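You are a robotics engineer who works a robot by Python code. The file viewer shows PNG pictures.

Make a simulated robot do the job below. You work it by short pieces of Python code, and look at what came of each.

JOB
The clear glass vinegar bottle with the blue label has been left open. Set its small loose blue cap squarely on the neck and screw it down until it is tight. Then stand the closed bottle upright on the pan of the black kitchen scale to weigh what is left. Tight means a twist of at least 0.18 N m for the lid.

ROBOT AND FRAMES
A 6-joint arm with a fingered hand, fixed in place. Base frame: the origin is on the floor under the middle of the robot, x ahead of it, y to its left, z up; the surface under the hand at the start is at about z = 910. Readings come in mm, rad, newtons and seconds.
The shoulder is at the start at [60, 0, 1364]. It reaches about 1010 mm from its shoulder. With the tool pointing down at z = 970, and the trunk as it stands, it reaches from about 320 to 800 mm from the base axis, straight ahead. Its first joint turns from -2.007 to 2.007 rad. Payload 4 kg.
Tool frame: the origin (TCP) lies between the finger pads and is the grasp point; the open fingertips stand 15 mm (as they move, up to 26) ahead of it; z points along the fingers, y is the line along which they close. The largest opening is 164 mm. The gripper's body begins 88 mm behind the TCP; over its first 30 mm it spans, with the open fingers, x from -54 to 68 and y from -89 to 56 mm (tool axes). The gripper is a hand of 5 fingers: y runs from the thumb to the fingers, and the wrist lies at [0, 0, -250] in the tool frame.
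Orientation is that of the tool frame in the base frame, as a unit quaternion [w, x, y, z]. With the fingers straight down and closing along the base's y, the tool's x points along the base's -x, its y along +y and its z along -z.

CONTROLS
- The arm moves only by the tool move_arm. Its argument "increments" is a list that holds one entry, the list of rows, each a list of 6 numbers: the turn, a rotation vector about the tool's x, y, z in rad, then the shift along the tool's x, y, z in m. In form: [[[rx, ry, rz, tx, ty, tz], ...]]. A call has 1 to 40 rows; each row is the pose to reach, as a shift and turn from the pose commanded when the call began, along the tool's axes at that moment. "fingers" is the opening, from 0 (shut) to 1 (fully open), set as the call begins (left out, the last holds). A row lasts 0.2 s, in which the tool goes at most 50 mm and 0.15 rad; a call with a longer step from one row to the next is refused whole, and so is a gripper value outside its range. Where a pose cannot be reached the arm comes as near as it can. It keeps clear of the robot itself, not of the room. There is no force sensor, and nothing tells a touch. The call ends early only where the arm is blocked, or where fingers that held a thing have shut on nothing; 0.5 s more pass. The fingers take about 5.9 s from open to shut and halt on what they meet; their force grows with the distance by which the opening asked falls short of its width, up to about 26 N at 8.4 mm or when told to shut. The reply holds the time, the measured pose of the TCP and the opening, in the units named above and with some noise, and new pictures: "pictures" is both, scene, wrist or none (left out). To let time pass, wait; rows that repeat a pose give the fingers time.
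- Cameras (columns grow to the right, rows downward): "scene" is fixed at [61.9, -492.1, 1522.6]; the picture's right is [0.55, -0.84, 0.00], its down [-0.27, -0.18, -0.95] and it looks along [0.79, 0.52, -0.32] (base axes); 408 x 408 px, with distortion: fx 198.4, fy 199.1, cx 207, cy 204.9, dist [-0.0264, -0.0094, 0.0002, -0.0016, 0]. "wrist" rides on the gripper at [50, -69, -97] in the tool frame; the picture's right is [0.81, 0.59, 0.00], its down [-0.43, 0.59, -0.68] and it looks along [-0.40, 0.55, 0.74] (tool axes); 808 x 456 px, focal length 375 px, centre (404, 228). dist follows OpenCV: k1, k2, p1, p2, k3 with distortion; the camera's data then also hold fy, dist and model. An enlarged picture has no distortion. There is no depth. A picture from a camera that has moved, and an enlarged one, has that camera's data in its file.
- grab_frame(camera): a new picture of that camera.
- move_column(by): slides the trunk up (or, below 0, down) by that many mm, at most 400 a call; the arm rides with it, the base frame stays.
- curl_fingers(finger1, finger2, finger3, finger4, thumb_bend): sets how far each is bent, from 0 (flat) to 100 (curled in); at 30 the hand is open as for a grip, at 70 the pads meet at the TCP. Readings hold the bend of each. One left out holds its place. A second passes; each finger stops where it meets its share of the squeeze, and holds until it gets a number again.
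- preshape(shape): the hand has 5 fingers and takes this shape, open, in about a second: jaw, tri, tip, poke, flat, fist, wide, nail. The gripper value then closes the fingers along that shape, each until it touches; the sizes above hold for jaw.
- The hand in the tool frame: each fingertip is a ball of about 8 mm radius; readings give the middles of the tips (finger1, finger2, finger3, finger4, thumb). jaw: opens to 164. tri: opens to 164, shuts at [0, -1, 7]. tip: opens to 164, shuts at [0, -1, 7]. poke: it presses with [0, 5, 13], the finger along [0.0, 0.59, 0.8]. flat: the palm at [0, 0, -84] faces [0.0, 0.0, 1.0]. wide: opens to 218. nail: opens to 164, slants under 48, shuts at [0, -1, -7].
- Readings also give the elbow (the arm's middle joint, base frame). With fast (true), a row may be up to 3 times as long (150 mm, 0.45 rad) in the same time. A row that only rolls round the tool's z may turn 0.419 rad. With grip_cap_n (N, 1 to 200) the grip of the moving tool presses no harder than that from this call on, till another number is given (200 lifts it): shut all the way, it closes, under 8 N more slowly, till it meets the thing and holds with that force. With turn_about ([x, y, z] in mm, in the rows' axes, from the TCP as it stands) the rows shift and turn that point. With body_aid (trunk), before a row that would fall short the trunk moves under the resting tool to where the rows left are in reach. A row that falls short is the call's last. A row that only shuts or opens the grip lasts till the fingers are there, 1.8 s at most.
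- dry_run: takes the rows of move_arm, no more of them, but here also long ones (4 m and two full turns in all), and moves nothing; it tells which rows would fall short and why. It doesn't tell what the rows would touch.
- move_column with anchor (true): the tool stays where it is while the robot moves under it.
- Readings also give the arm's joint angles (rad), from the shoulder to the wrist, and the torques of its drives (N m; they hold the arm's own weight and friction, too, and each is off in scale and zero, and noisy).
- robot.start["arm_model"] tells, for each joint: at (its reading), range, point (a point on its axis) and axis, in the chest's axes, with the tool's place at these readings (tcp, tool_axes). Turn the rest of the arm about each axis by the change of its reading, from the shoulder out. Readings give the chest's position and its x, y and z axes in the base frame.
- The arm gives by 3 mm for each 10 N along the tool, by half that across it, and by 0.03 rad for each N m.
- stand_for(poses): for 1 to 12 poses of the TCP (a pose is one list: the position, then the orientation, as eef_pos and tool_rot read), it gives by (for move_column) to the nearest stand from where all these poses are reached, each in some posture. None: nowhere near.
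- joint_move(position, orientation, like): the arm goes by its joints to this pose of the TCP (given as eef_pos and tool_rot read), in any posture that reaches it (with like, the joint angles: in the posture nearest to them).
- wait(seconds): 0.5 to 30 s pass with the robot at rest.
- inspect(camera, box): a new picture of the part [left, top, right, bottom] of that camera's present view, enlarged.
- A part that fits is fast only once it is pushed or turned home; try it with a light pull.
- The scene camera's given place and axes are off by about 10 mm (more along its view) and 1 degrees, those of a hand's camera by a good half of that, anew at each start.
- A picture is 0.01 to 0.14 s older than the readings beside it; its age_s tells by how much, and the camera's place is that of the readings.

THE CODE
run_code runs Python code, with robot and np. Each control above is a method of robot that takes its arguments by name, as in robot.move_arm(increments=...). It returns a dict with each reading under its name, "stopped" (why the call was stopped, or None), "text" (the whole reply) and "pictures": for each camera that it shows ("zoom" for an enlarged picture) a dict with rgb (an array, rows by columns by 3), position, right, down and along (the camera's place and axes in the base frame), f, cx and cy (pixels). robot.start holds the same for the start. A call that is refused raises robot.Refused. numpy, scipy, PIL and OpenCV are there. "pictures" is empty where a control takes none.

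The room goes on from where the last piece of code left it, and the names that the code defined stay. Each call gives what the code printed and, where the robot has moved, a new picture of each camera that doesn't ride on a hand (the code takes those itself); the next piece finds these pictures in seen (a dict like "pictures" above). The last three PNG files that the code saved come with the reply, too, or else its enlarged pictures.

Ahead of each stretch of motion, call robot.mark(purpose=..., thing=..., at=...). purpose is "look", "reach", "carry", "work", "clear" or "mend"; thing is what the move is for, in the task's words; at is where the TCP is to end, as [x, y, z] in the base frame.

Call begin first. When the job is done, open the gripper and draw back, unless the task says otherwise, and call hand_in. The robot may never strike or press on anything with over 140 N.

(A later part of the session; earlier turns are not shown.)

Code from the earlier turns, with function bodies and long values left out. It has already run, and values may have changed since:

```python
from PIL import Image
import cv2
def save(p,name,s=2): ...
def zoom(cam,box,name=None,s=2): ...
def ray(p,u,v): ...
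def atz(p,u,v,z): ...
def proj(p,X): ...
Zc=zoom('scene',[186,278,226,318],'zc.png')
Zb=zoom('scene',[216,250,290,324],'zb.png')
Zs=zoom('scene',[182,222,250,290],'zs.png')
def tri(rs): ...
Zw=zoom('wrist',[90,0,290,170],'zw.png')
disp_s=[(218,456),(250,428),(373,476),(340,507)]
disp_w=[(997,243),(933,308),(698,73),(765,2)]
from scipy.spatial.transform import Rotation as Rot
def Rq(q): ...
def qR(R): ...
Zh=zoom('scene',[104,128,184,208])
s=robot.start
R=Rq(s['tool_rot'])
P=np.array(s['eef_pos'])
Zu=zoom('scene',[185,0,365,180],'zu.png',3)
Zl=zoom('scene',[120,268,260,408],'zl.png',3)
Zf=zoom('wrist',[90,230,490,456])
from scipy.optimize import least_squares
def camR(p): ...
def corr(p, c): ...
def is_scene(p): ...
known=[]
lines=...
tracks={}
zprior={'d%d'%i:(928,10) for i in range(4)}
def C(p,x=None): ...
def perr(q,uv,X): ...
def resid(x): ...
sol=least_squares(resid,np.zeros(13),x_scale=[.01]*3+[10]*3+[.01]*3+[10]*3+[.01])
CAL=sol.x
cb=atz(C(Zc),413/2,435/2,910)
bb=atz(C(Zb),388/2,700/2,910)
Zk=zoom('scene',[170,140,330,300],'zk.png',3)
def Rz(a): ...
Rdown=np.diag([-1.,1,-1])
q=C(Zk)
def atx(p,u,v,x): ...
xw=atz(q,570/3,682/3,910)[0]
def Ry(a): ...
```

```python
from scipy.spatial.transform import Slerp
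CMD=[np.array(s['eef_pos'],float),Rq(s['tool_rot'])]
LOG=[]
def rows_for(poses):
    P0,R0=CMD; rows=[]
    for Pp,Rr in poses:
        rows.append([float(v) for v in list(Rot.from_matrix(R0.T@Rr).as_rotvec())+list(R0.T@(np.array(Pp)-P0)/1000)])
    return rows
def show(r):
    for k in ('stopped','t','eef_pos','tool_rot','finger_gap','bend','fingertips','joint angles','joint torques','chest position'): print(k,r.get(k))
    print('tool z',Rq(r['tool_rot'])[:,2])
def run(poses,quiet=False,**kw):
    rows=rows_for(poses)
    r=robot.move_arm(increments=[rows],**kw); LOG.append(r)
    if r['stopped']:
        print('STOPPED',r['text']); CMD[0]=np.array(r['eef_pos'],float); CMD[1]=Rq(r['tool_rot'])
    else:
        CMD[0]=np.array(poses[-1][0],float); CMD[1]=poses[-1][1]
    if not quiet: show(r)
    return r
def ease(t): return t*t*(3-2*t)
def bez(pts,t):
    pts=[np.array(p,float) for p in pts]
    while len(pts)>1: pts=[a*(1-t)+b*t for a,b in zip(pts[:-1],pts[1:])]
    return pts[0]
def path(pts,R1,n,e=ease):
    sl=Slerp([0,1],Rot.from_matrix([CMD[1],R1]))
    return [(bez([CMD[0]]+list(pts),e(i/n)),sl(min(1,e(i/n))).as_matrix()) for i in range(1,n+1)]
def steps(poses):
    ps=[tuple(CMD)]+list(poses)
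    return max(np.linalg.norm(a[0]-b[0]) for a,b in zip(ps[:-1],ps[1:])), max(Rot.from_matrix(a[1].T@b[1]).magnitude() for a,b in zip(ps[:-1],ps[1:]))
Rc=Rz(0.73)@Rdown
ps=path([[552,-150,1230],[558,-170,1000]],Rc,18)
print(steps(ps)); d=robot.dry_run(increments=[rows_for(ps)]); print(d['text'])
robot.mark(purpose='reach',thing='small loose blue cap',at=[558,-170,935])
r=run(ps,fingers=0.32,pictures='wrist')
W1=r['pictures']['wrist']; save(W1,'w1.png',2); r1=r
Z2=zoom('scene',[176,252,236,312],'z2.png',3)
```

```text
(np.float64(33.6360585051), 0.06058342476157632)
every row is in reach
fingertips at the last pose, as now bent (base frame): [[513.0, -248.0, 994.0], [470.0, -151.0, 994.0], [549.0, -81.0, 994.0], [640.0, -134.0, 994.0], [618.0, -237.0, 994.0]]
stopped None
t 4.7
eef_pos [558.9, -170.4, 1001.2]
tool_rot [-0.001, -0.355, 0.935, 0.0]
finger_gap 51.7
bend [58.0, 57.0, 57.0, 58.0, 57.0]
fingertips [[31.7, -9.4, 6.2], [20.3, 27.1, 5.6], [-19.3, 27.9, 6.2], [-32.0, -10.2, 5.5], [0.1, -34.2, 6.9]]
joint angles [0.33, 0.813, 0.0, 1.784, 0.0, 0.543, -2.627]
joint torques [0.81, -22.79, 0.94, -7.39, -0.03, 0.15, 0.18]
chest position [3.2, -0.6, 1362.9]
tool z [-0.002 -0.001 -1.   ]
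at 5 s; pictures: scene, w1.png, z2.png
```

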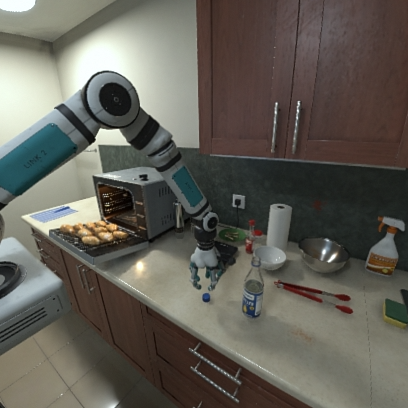

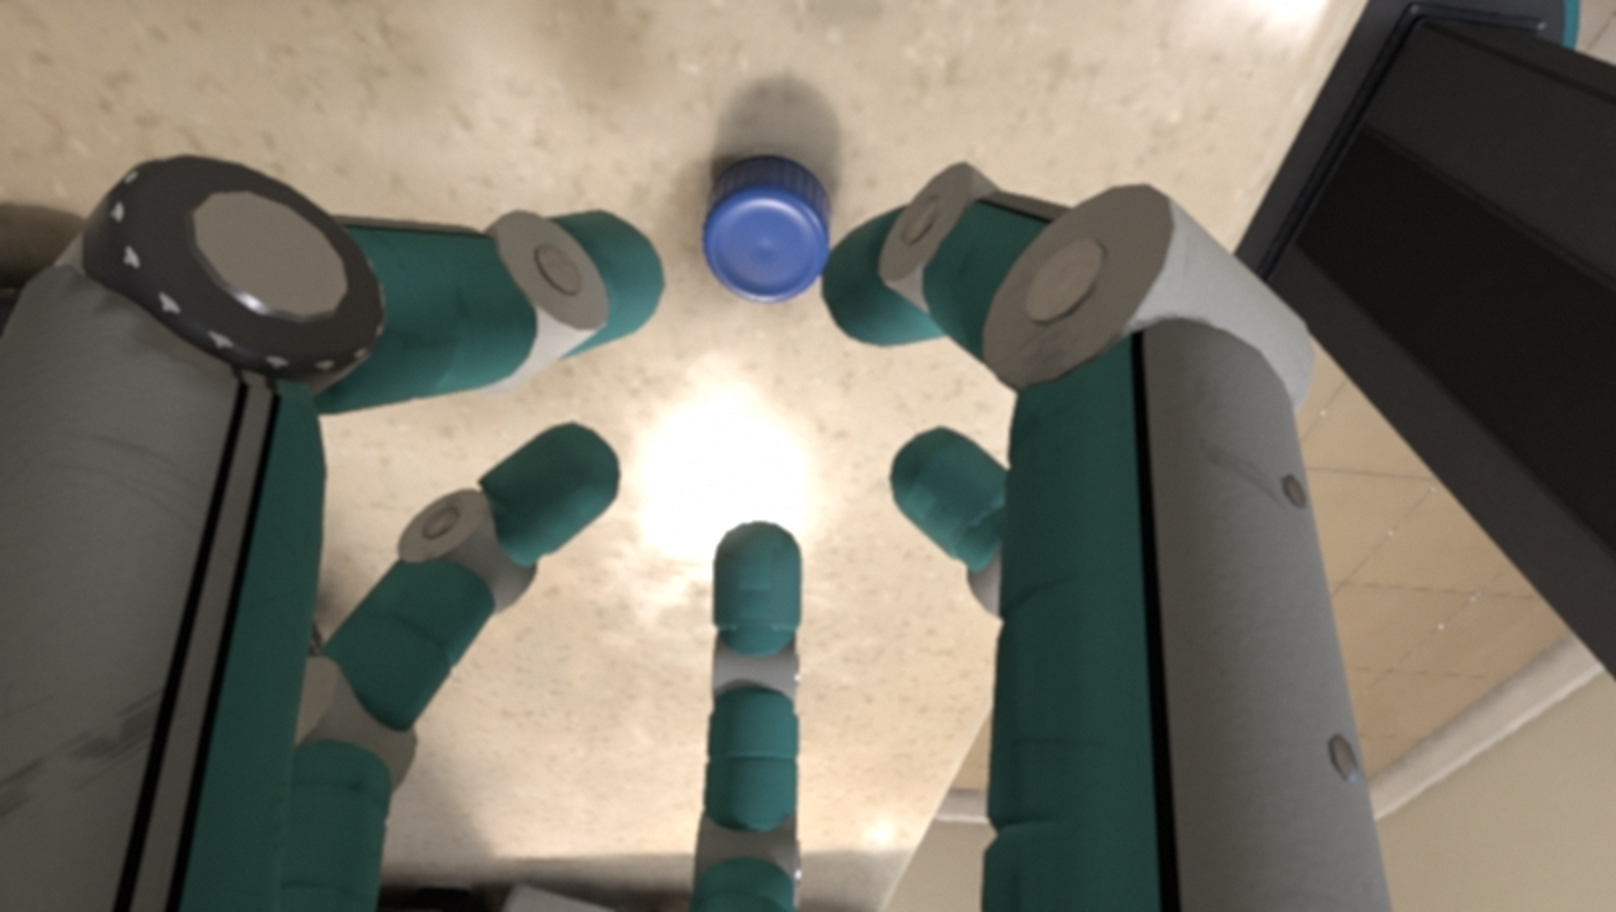

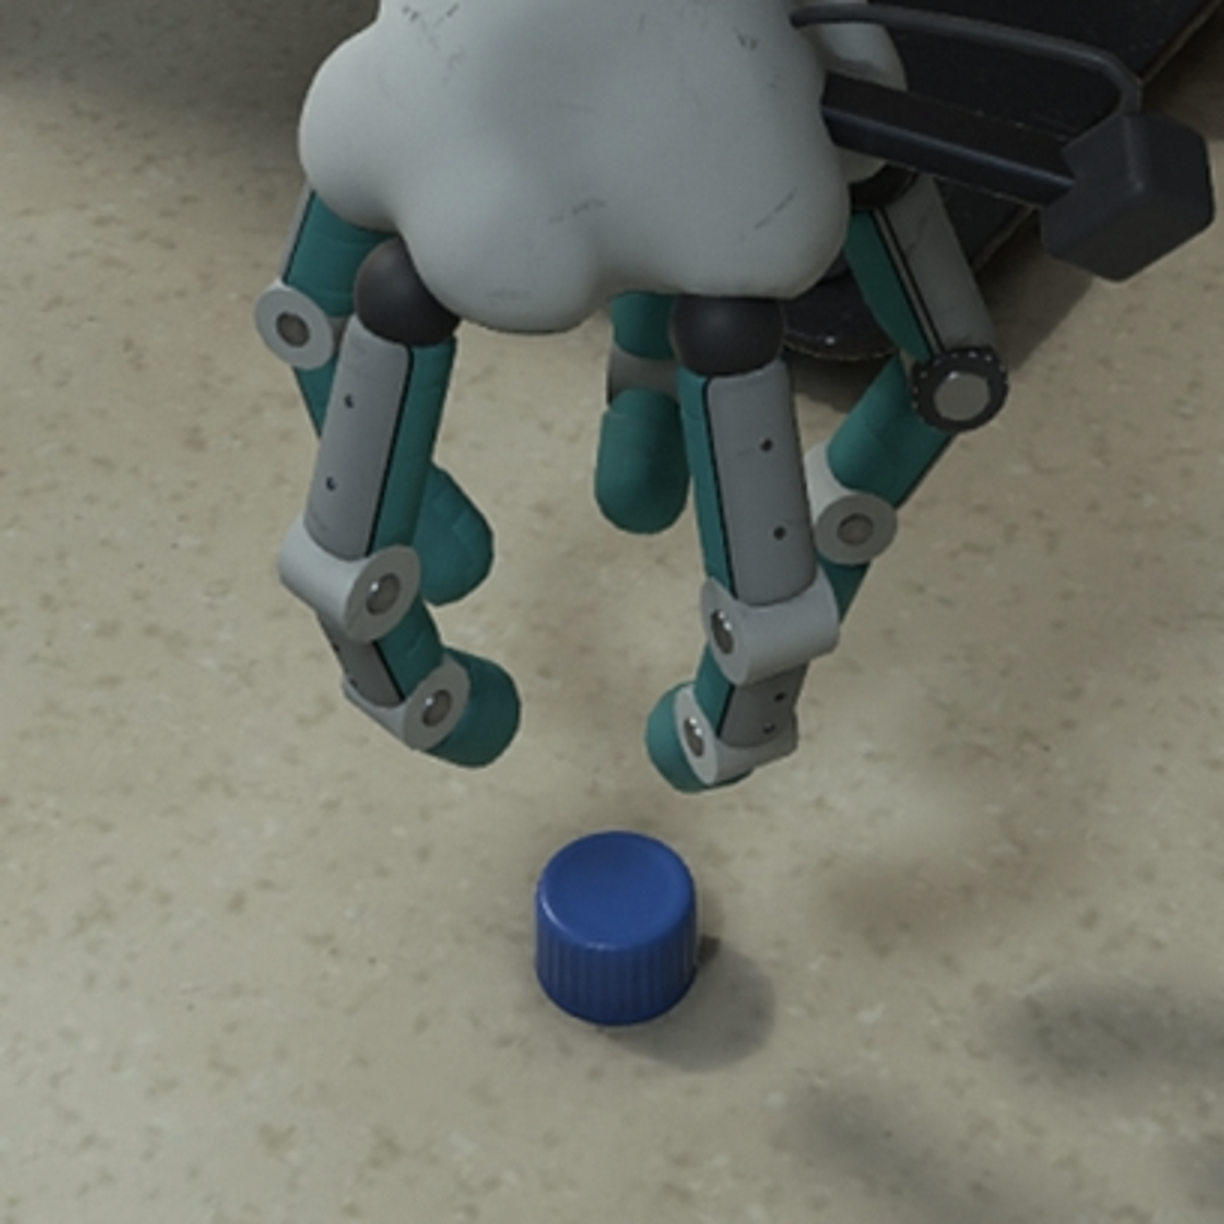

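```python
def still(n=8):
    rs=[robot.grab_frame(camera='wrist') for i in range(n)]
    return rs
rs=still(6); print(rs[0].keys()); 
for x in rs: print(x['pictures']['wrist']['position'], x.get('eef_pos'), x.get('joint torques'))
def tips_nom(gap,z=6.7):
    return [np.array([(gap/2+8)*np.cos(a),(gap/2+8)*np.sin(a),z]) for a in np.radians([-18,54,126,198,270])]
P1=np.array(r1['eef_pos']);R1=Rq(r1['tool_rot']); tn=tips_nom(51.7,6.2)
for t,uv in zip(tn,[(882,282),(938,476),(758,564),(572,472),(605,275)]): known.append((W1,np.array(uv)/2,P1+R1@t,1.0))
for t,uv in zip(tn,[(692,740),(475,712),(450,552),(642,488)]): known.append((Z2,np.array(uv)/3,P1+R1@t,1.2))
tracks['cap']=[(Z2,np.array([617,888])/3),(W1,np.array([766,244])/2)]
def solve():
    global CAL
    sol=least_squares(resid,CAL,x_scale=[.01]*3+[10]*3+[.01]*3+[10]*3+[.01]); CAL=sol.x
    print(np.degrees(CAL[:3]),CAL[3:6],np.degrees(CAL[6:9]),CAL[9:12],np.degrees(CAL[12])); print(np.round(sol.fun,1))
    for k,obs in list(tracks.items())[:14]: print(k,tri([ray(C(p),*uv) for p,uv in obs]))
solve()
def rect(p,x0,x1,y0,y1,z,res=0.4):
    xs=np.arange(x1,x0,-res); ys=np.arange(y1,y0,-res)
    X,Y=np.meshgrid(xs,ys,indexing='ij'); pts=np.stack([X,Y,np.full_like(X,z)],-1).reshape(-1,3)
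    uv=proj(C(p),pts).reshape(X.shape+(2,)).astype(np.float32)-0.5
    return cv2.remap(p['rgb'],uv[...,0],uv[...,1],cv2.INTER_CUBIC)
a=rect(W1,460,680,-240,-60,910,.3); b=rect(Z2,460,680,-240,-60,910,.3)
Image.fromarray(np.hstack([a,b])).save('rect.png')
```

```text
dict_keys(['stopped', 'text', 'taken', 'pictures'])
[ 568.  -254.4 1098.1] None None
[ 568.  -254.4 1098.1] None None
[ 568.  -254.4 1098.1] None None
[ 568.  -254.4 1098.1] None None
[ 568.  -254.4 1098.1] None None
[ 568.  -254.4 1098.1] None None
[-1.094 -0.323  0.4  ] [14.112  8.463  3.67 ] [ 0.202 -0.054 -0.413] [ 9.863 -2.792  8.193] 0.4265980532890501
[-1.1 -0.3  0.4  1.4  0.8  0.2  0.3 -0.1 -0.7  1.6 -0.5  0.9  0.1 -0.4 -0.6 -0.4 -0.1  0.1  0.3  0.3  0.2 -0.5  0.8  0.4 -0.4 -1.   0.2  0.4  0.1  0.  -0.1
  0.4 -0.9  0.   0.  -0.1  0.7  0.5 -0.8 -0.1 -0.7  0.4  0.3  0.2  0.2 -0.6 -1.1  0.2  0.1  0.6 -0.  -0.2  0.1 -0.3  0.   0.1  0.2 -0.1  0.3 -0.   0.1  0.
 -0.   0.1 -0.   0.1 -0.1  0.1 -0.1  0.   0.1  0.2  0.1 -0.   0.2]
d0 (array([731.874, -19.18 , 929.276]), [0.25969999213138406, 0.25969999213139544])
d1 (array([756.226, -18.803, 928.736]), [0.25201077204774064, 0.25201077204754785])
d2 (array([755.711, -79.419, 928.947]), [0.04623567562058231, 0.04623567562053234])
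d3 (array([731.643, -78.792, 928.627]), [0.1363109086776079, 0.13631090867752257])
cap (array([ 559.592, -170.52 ,  930.02 ]), [0.21707927405595914, 0.21707927405595606])
at 5 s; pictures: rect.png
```

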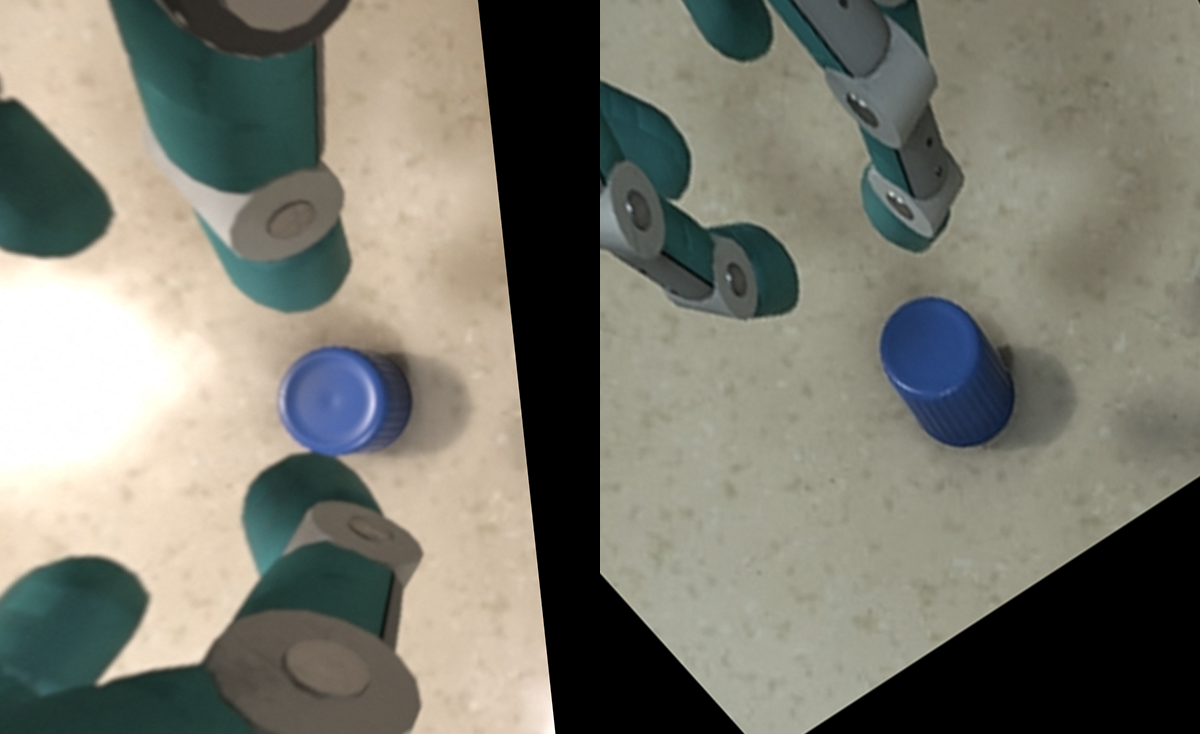

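```python
robot.mark(purpose='reach',thing='small loose blue cap',at=[559.5,-170.5,928])
ps=path([[558.8,-170.2,927.5]],Rc,6)
r=run(ps,fingers=0.25,pictures='wrist'); r2=r
W2=r['pictures']['wrist']; save(W2,'w2.png',2)
Z3=zoom('scene',[186,274,226,314],'z3.png',2)
```

```text
stopped None
t 6.2
eef_pos [559.3, -170.5, 927.6]
tool_rot [-0.001, -0.355, 0.935, 0.0]
finger_gap 40.9
bend [60.0, 60.0, 60.0, 60.0, 60.0]
fingertips [[27.0, -9.4, 6.9], [16.1, 22.6, 6.8], [-16.7, 23.8, 7.1], [-26.8, -9.2, 7.0], [0.2, -27.3, 6.7]]
joint angles [0.33, 0.983, 0.0, 1.709, 0.0, 0.45, -2.628]
joint torques [0.68, -24.42, 1.06, -6.59, -0.02, 0.06, 0.2]
chest position [3.5, -0.7, 1362.9]
tool z [-0.002 -0.001 -1.   ]
at 6 s; pictures: scene, w2.png, z3.png
```

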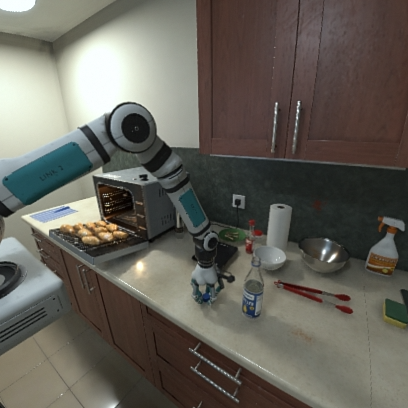

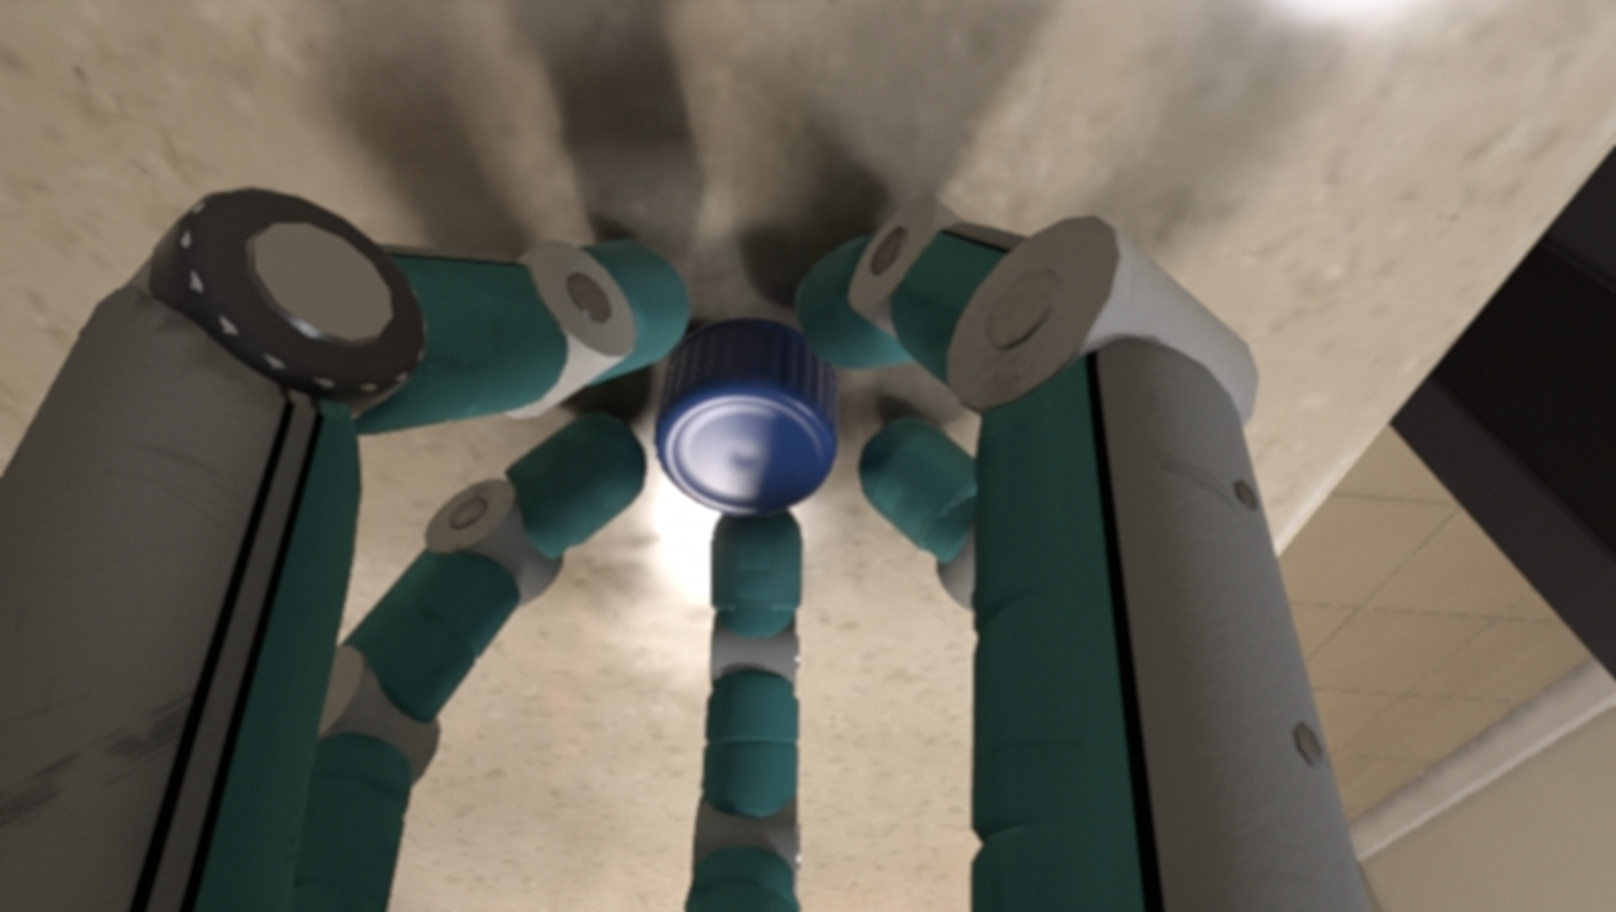

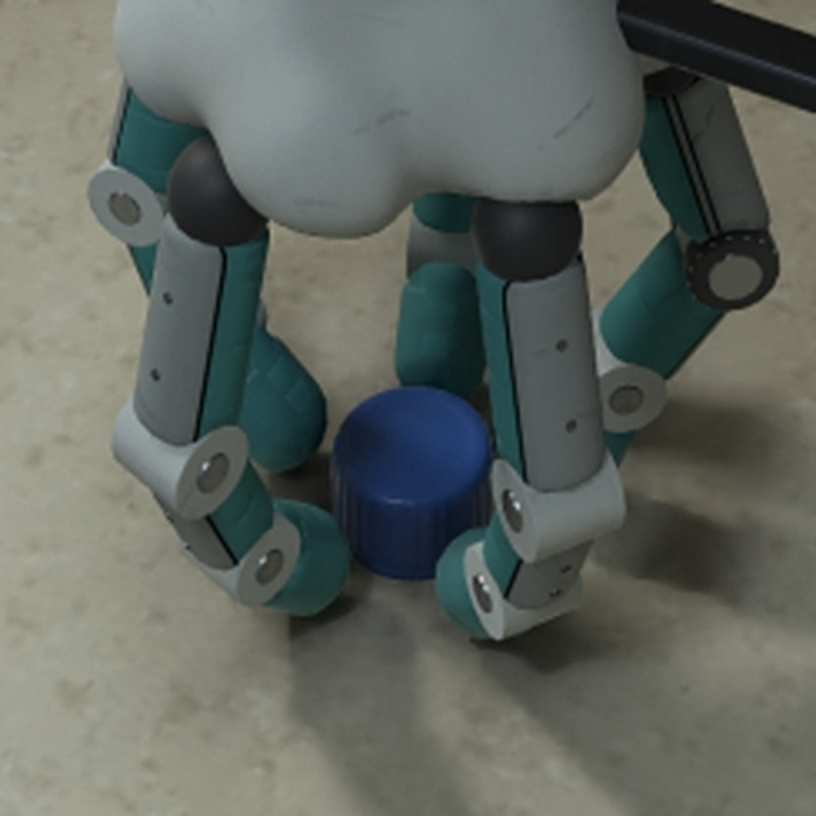

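```python
tracks['cap'].append((W2,np.array([746,449])/2))
print(tri([ray(C(p),*uv) for p,uv in tracks['cap']]))
robot.mark(purpose='reach',thing='small loose blue cap',at=[559.8,-170.5,928.5])
r=run([(CMD[0]+[0.5,0,0.7],Rc)],fingers=0.0,pictures='wrist'); r3=r
W3=r['pictures']['wrist']; 
W3z=zoom('wrist',[274,140,474,280],'w3.png',2)
Z3=zoom('scene',[186,274,226,314],'z3.png',2)
```

```text
(array([ 559.759, -170.491,  929.08 ]), [0.7382337957310521, 0.23170740636273404, 0.8695158632260747])
stopped None
t 7.7
eef_pos [559.9, -169.2, 930.7]
tool_rot [-0.001, -0.355, 0.935, 0.0]
finger_gap 27.9
bend [65.0, 65.0, 64.0, 64.0, 63.0]
fingertips [[18.8, -4.6, 5.2], [11.7, 16.0, 6.4], [-12.2, 17.5, 5.9], [-20.1, -6.2, 6.1], [0.4, -20.0, 6.0]]
joint angles [0.33, 0.983, 0.0, 1.707, 0.0, 0.452, -2.627]
joint torques [1.11, -23.93, 1.17, -6.9, 0.0, 0.11, 0.16]
chest position [3.3, -0.7, 1362.9]
tool z [-0.002 -0.001 -1.   ]
at 8 s; pictures: scene, w3.png, z3.png
```

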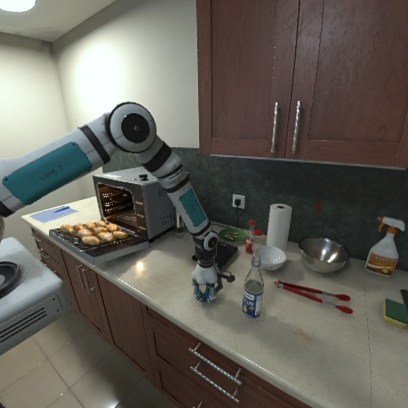

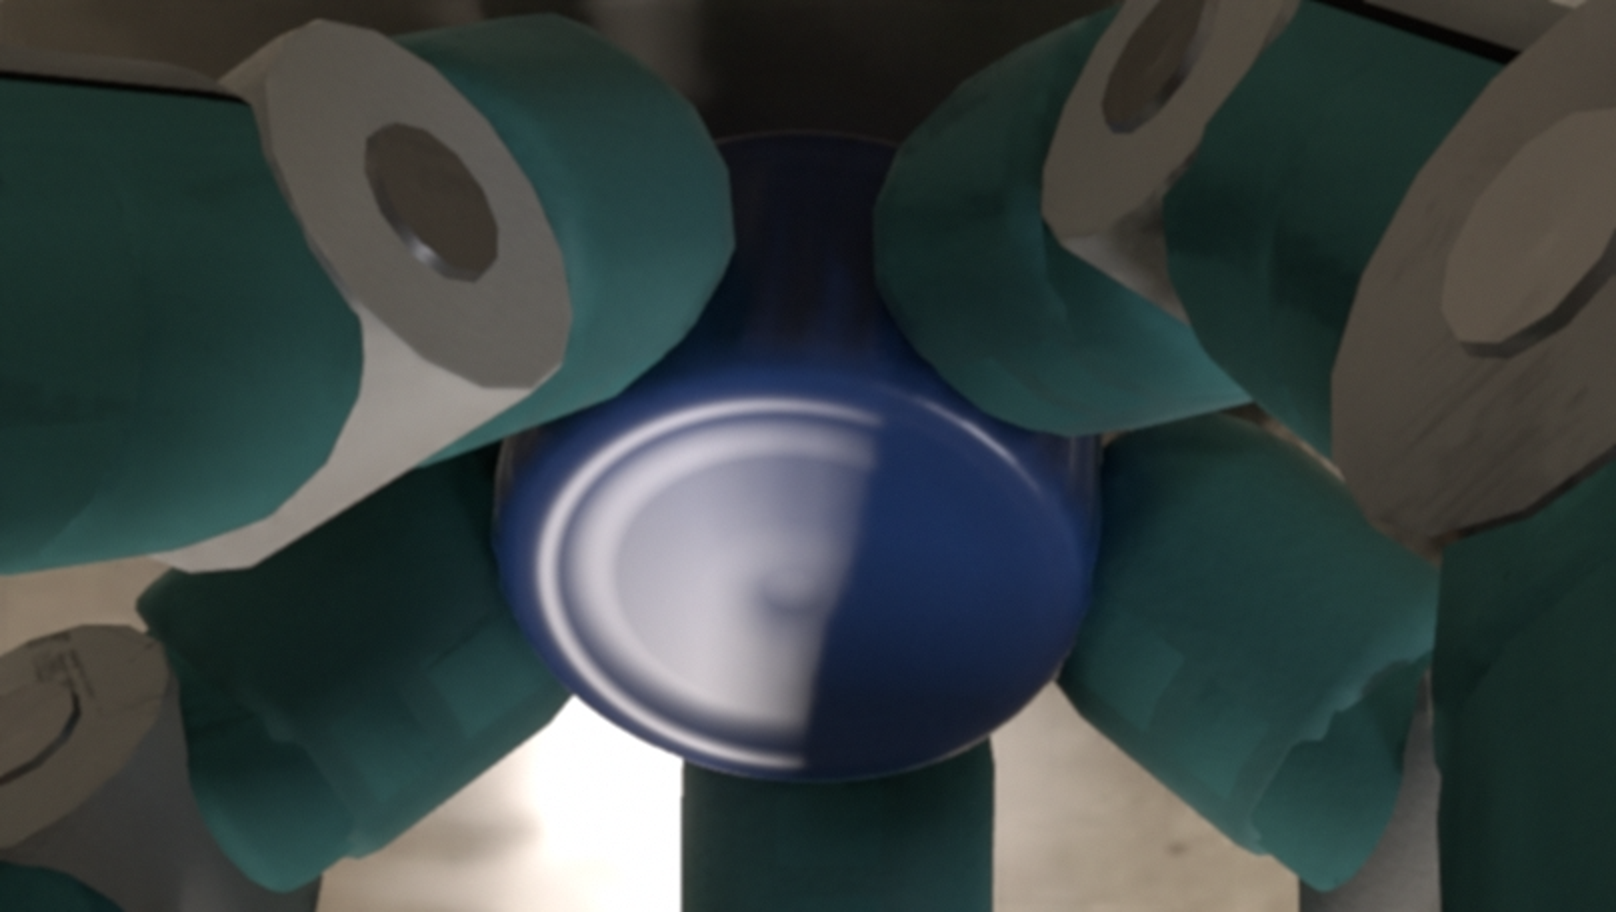

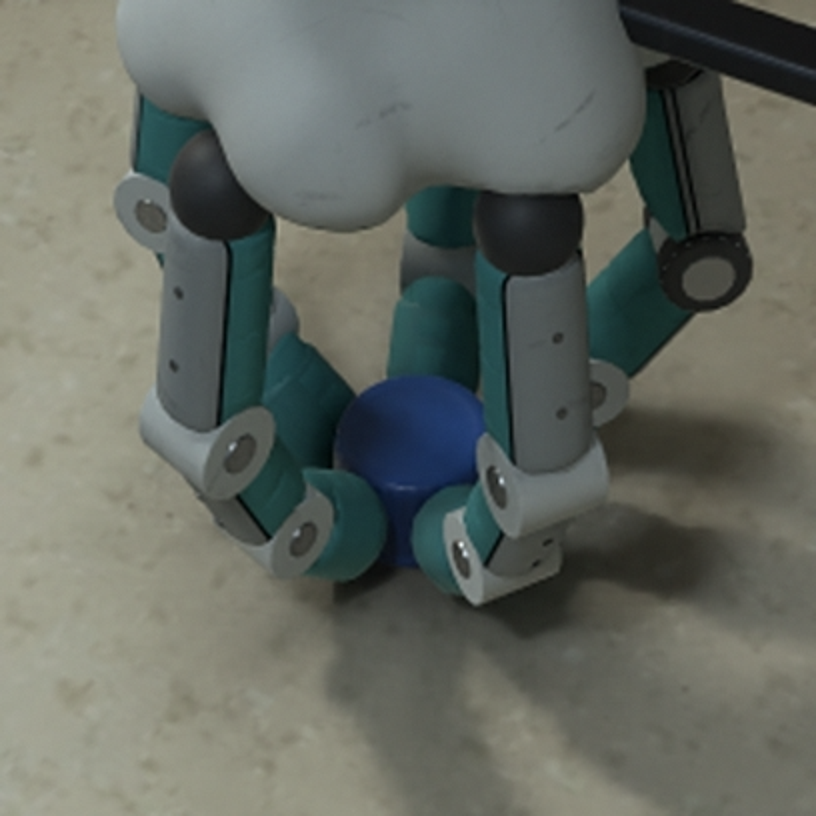

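```python
Zm=zoom('scene',[238,244,274,280],'zm.png',3)
Zft=zoom('scene',[233,293,269,329],'zft.png',3)
bb=atz(C(Zb),388/2,700/2,910); print('bottle',bb)
for h in (225,230,235): print(h, atz(C(Zb),438/2,97/2,910+h))
```

```text
bottle [ 591.857 -341.779  910.   ]
225 [ 602.098 -337.006 1135.   ]
230 [ 595.071 -339.205 1140.   ]
235 [ 588.044 -341.405 1145.   ]
at 8 s; pictures: zm.png, zft.png
```

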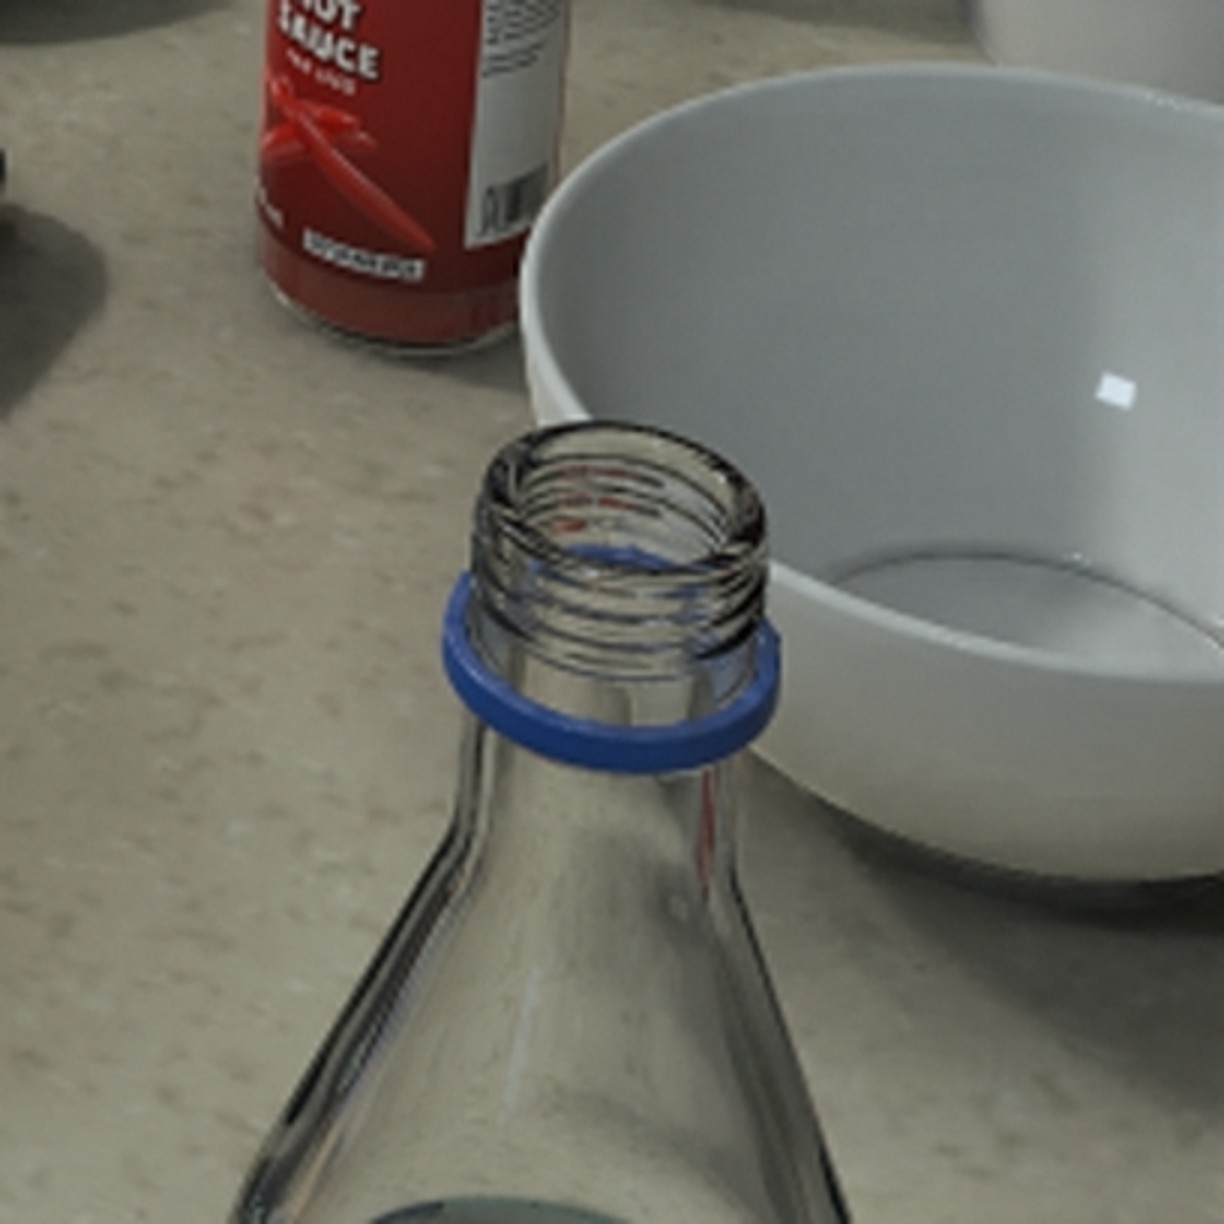

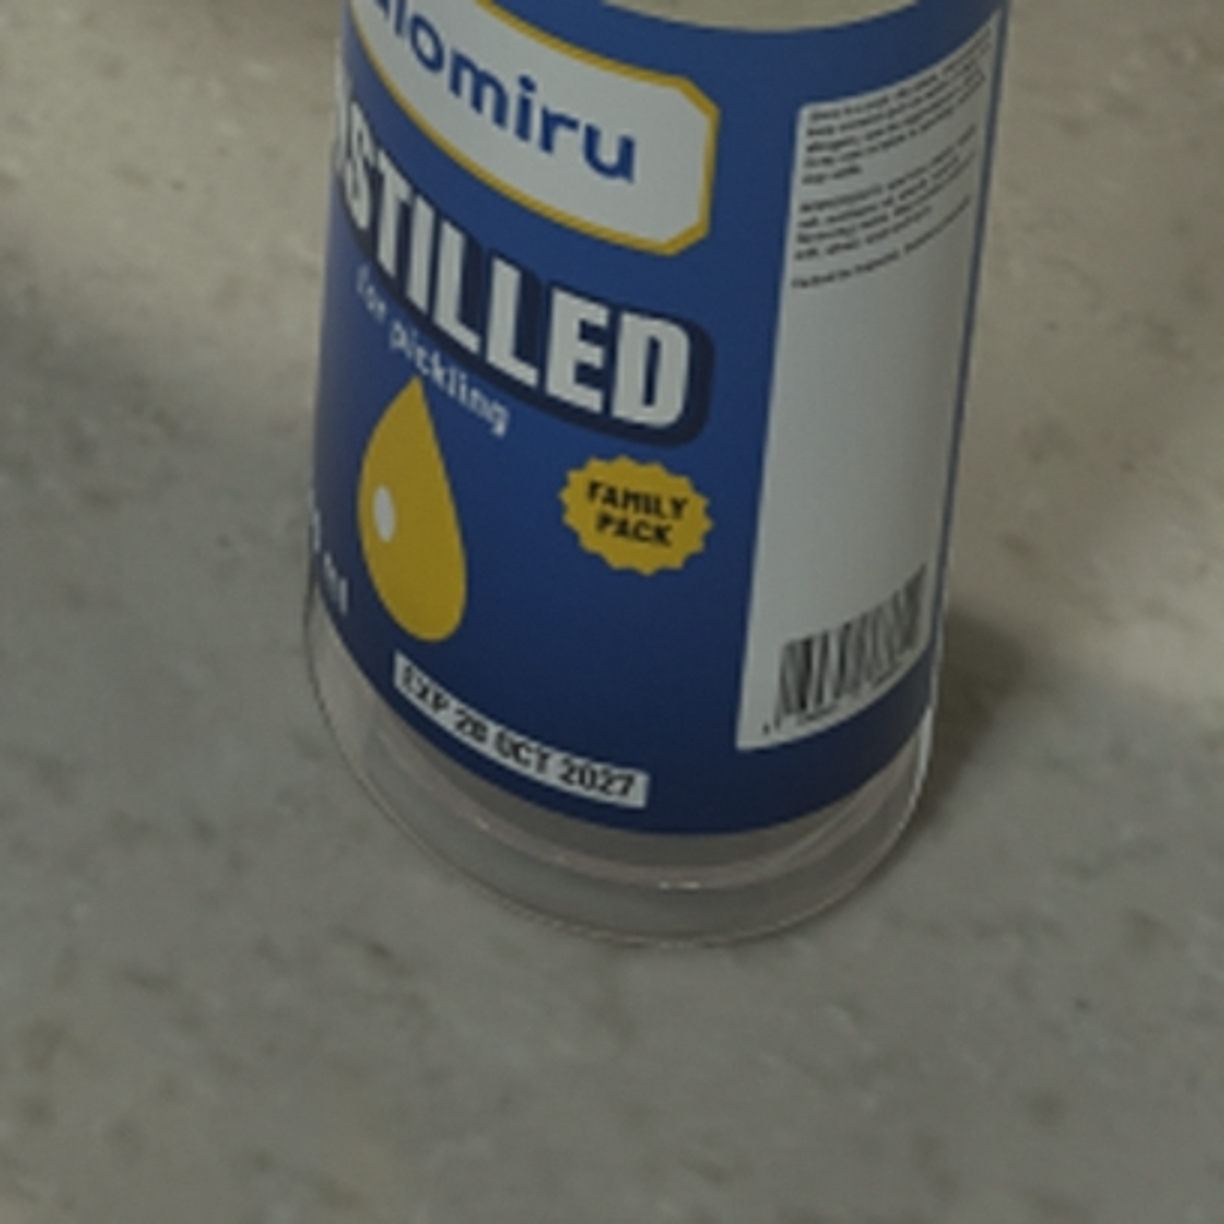

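```python
def fitcircle(p,uvs,z,s):
    X=np.array([atz(C(p),u/s,v/s,z)[:2] for u,v in uvs])
    A=np.c_[2*X,np.ones(len(X))]; c=np.linalg.lstsq(A,(X**2).sum(1),rcond=None)[0]
    rr=np.sqrt(c[2]+c[0]**2+c[1]**2); return c[:2],rr,np.linalg.norm(X-c[:2],axis=1)-rr
foot=[(306,640),(330,735),(400,830),(500,903),(660,947),(780,930),(870,865),(925,770)]
print(fitcircle(Zft,foot,913,3))
ps=path([[559,-170,1130],[560,-175,1240],[590,-341,1250],[590,-341,1195]],Rc,16)
print(steps(ps)); print(np.array([p[0] for p in ps]).round())
d=robot.dry_run(increments=[rows_for(ps)]); print(d['text'])
robot.mark(purpose='carry',thing='small loose blue cap',at=[590,-341,1150])
r=run(ps,pictures='wrist'); r4=r
W4=r['pictures']['wrist']; save(W4,'w4.png',2)
W4z=zoom('wrist',[274,70,474,280],'w4z.png',2)
Z4=zoom('scene',[234,226,284,276],'z4.png',3)
```

```text
(array([ 593.303, -339.819]), np.float64(32.4731511769548), array([ 0.05 , -0.026, -0.178,  0.071,  0.232,  0.113, -0.546,  0.276]))
(np.float64(45.028831176470796), 0.0)
[[ 559. -170.  937.]
 [ 559. -170.  962.]
 [ 559. -171.  998.]
 [ 560. -173. 1041.]
 [ 561. -178. 1086.]
 [ 562. -188. 1128.]
 [ 565. -204. 1164.]
 [ 569. -225. 1193.]
 [ 574. -251. 1212.]
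 [ 579. -278. 1222.]
 [ 583. -302. 1223.]
 [ 586. -321. 1219.]
 [ 589. -334. 1212.]
 [ 590. -339. 1204.]
 [ 590. -341. 1197.]
 [ 590. -341. 1195.]]
every row is in reach
fingertips at the last pose, as now bent (base frame): [[579.0, -358.0, 1191.0], [570.0, -338.0, 1190.0], [587.0, -321.0, 1190.0], [609.0, -333.0, 1190.0], [603.0, -356.0, 1190.0]]
stopped None
t 12.1
eef_pos [589.3, -341.4, 1195.5]
tool_rot [-0.001, -0.355, 0.935, 0.0]
finger_gap 26.2
bend [72.0, 74.0, 74.0, 59.0, 64.0]
fingertips [[5.0, -9.3, -0.6], [8.5, -0.5, -2.1], [1.9, 8.4, -1.4], [-32.8, 5.5, 6.7], [-0.6, -16.2, 4.4]]
joint angles [0.574, 0.696, 0.0, 1.379, 0.0, 1.065, -2.873]
joint torques [1.12, -24.14, 1.12, -11.35, -0.03, 0.18, 0.15]
chest position [2.4, 0.4, 1363.5]
tool z [-0.002 -0.001 -1.   ]
at 12 s; pictures: scene, w4.png, w4z.png, z4.png
```

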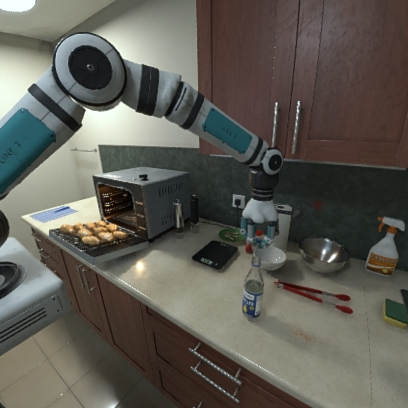

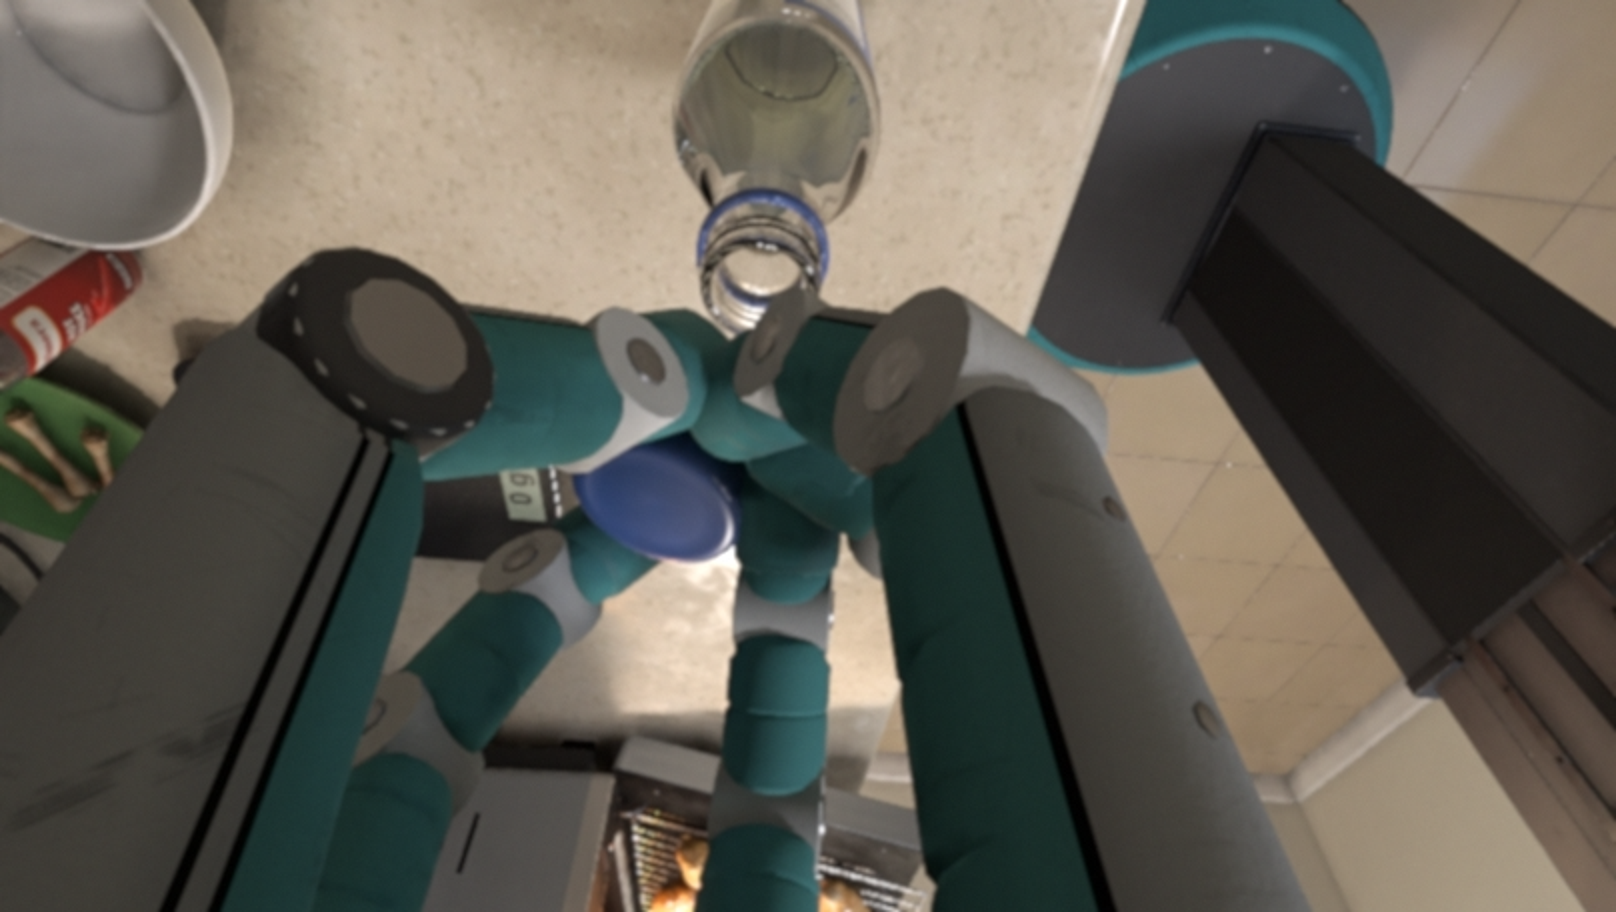

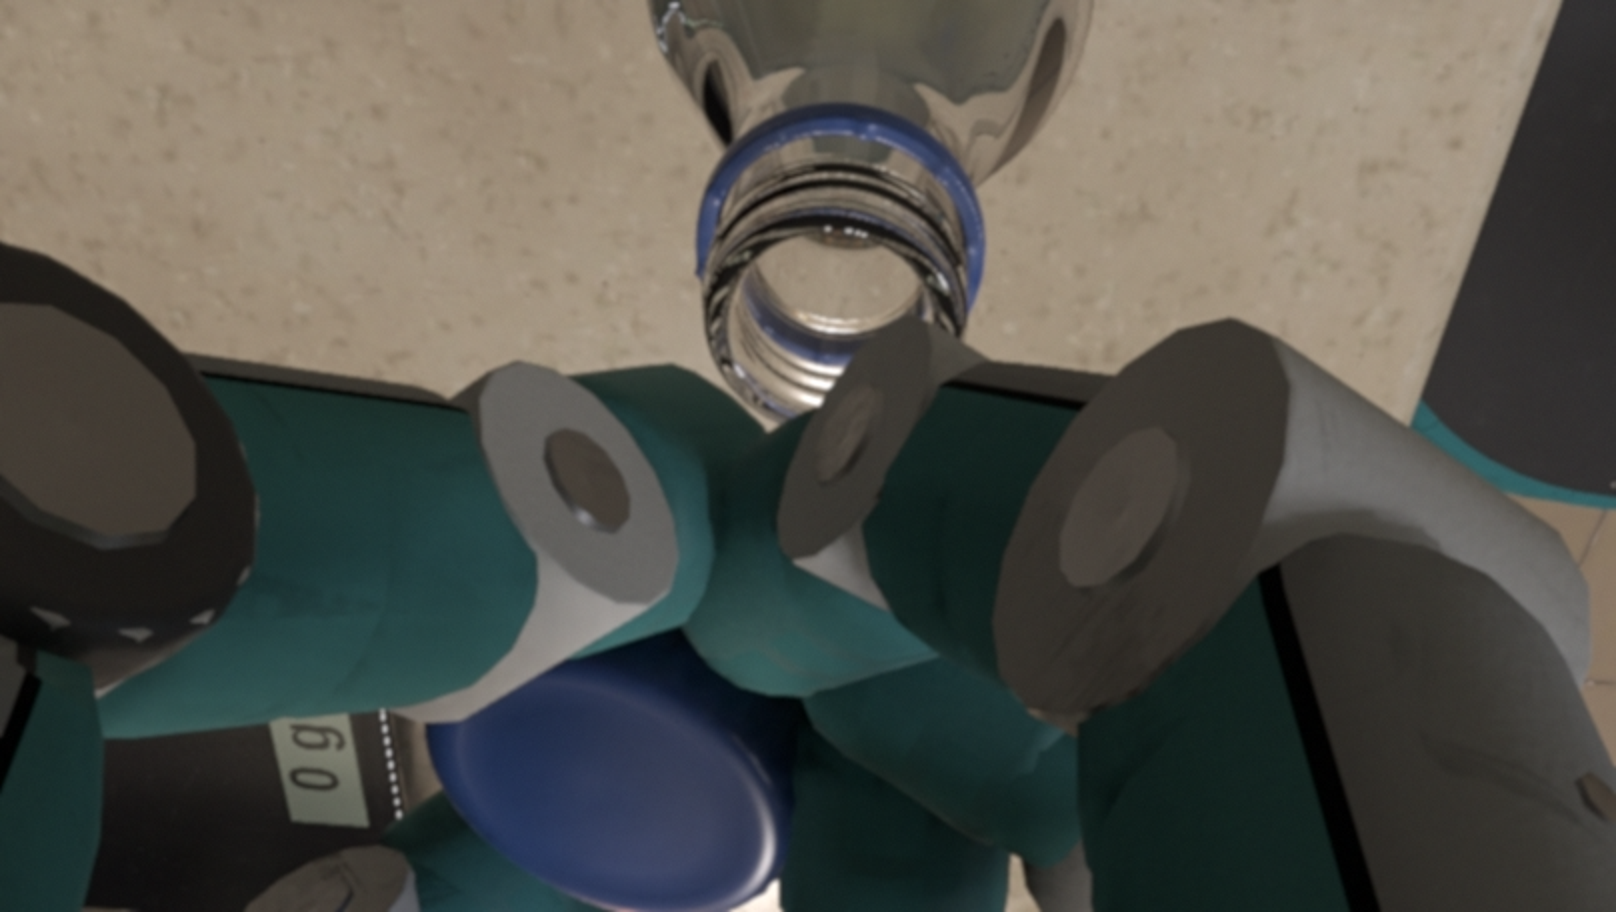

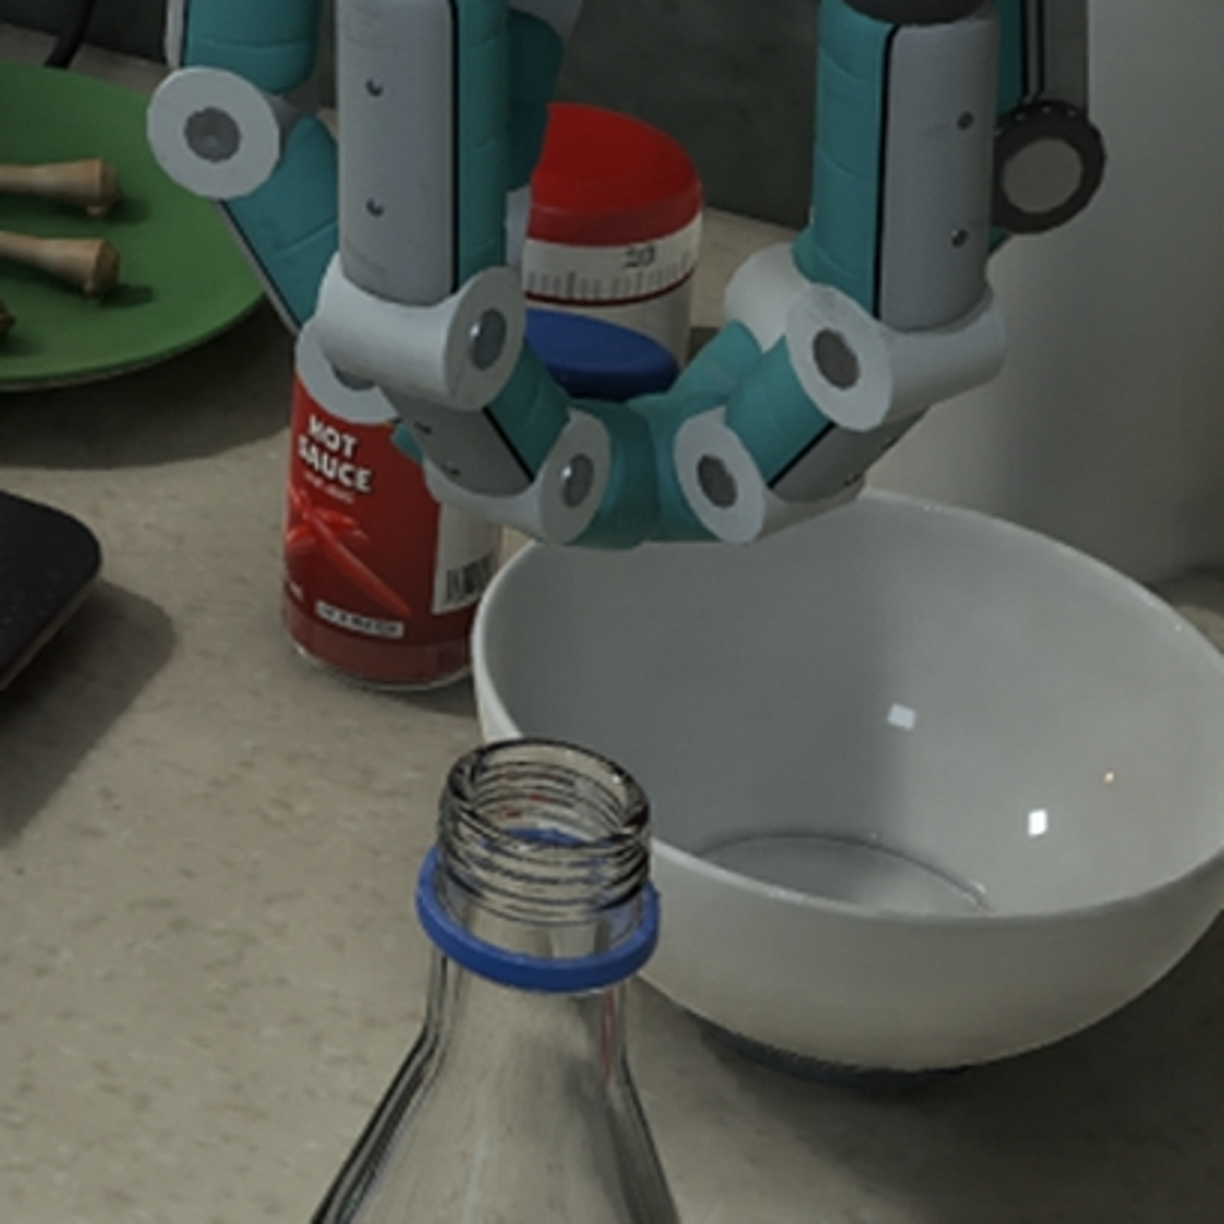

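```python
W5=zoom('wrist',[250,195,410,300],'w5.png',2)
Z5=zoom('scene',[243,227,275,259],'z5.png',3)
print(r4['text'])
```

```text
t: 12.1
eef_pos: [589.3, -341.4, 1195.5]
tool_rot: [-0.001, -0.355, 0.935, 0.0]
finger_gap: 26.2
shape: jaw
bend: [72.0, 74.0, 74.0, 59.0, 64.0]
fingertips: [[5.0, -9.3, -0.6], [8.5, -0.5, -2.1], [1.9, 8.4, -1.4], [-32.8, 5.5, 6.7], [-0.6, -16.2, 4.4]]
joint angles: [0.574, 0.696, 0.0, 1.379, 0.0, 1.065, -2.873]
joint torques: [1.12, -24.14, 1.12, -11.35, -0.03, 0.18, 0.15]
elbow: [274.6, -139.4, 1609.5]
joints allow a turn about the tool's z of: [5.76, 0.0]
trunk travel left (down, up): [-892.0, 98.0]
chest position: [2.4, 0.4, 1363.5]
chest axes: [[1.0, 0.0, -0.0016], [0.0, 1.0, 0.0005], [0.0016, -0.0005, 1.0]]
at 12 s; pictures: w5.png, z5.png
```

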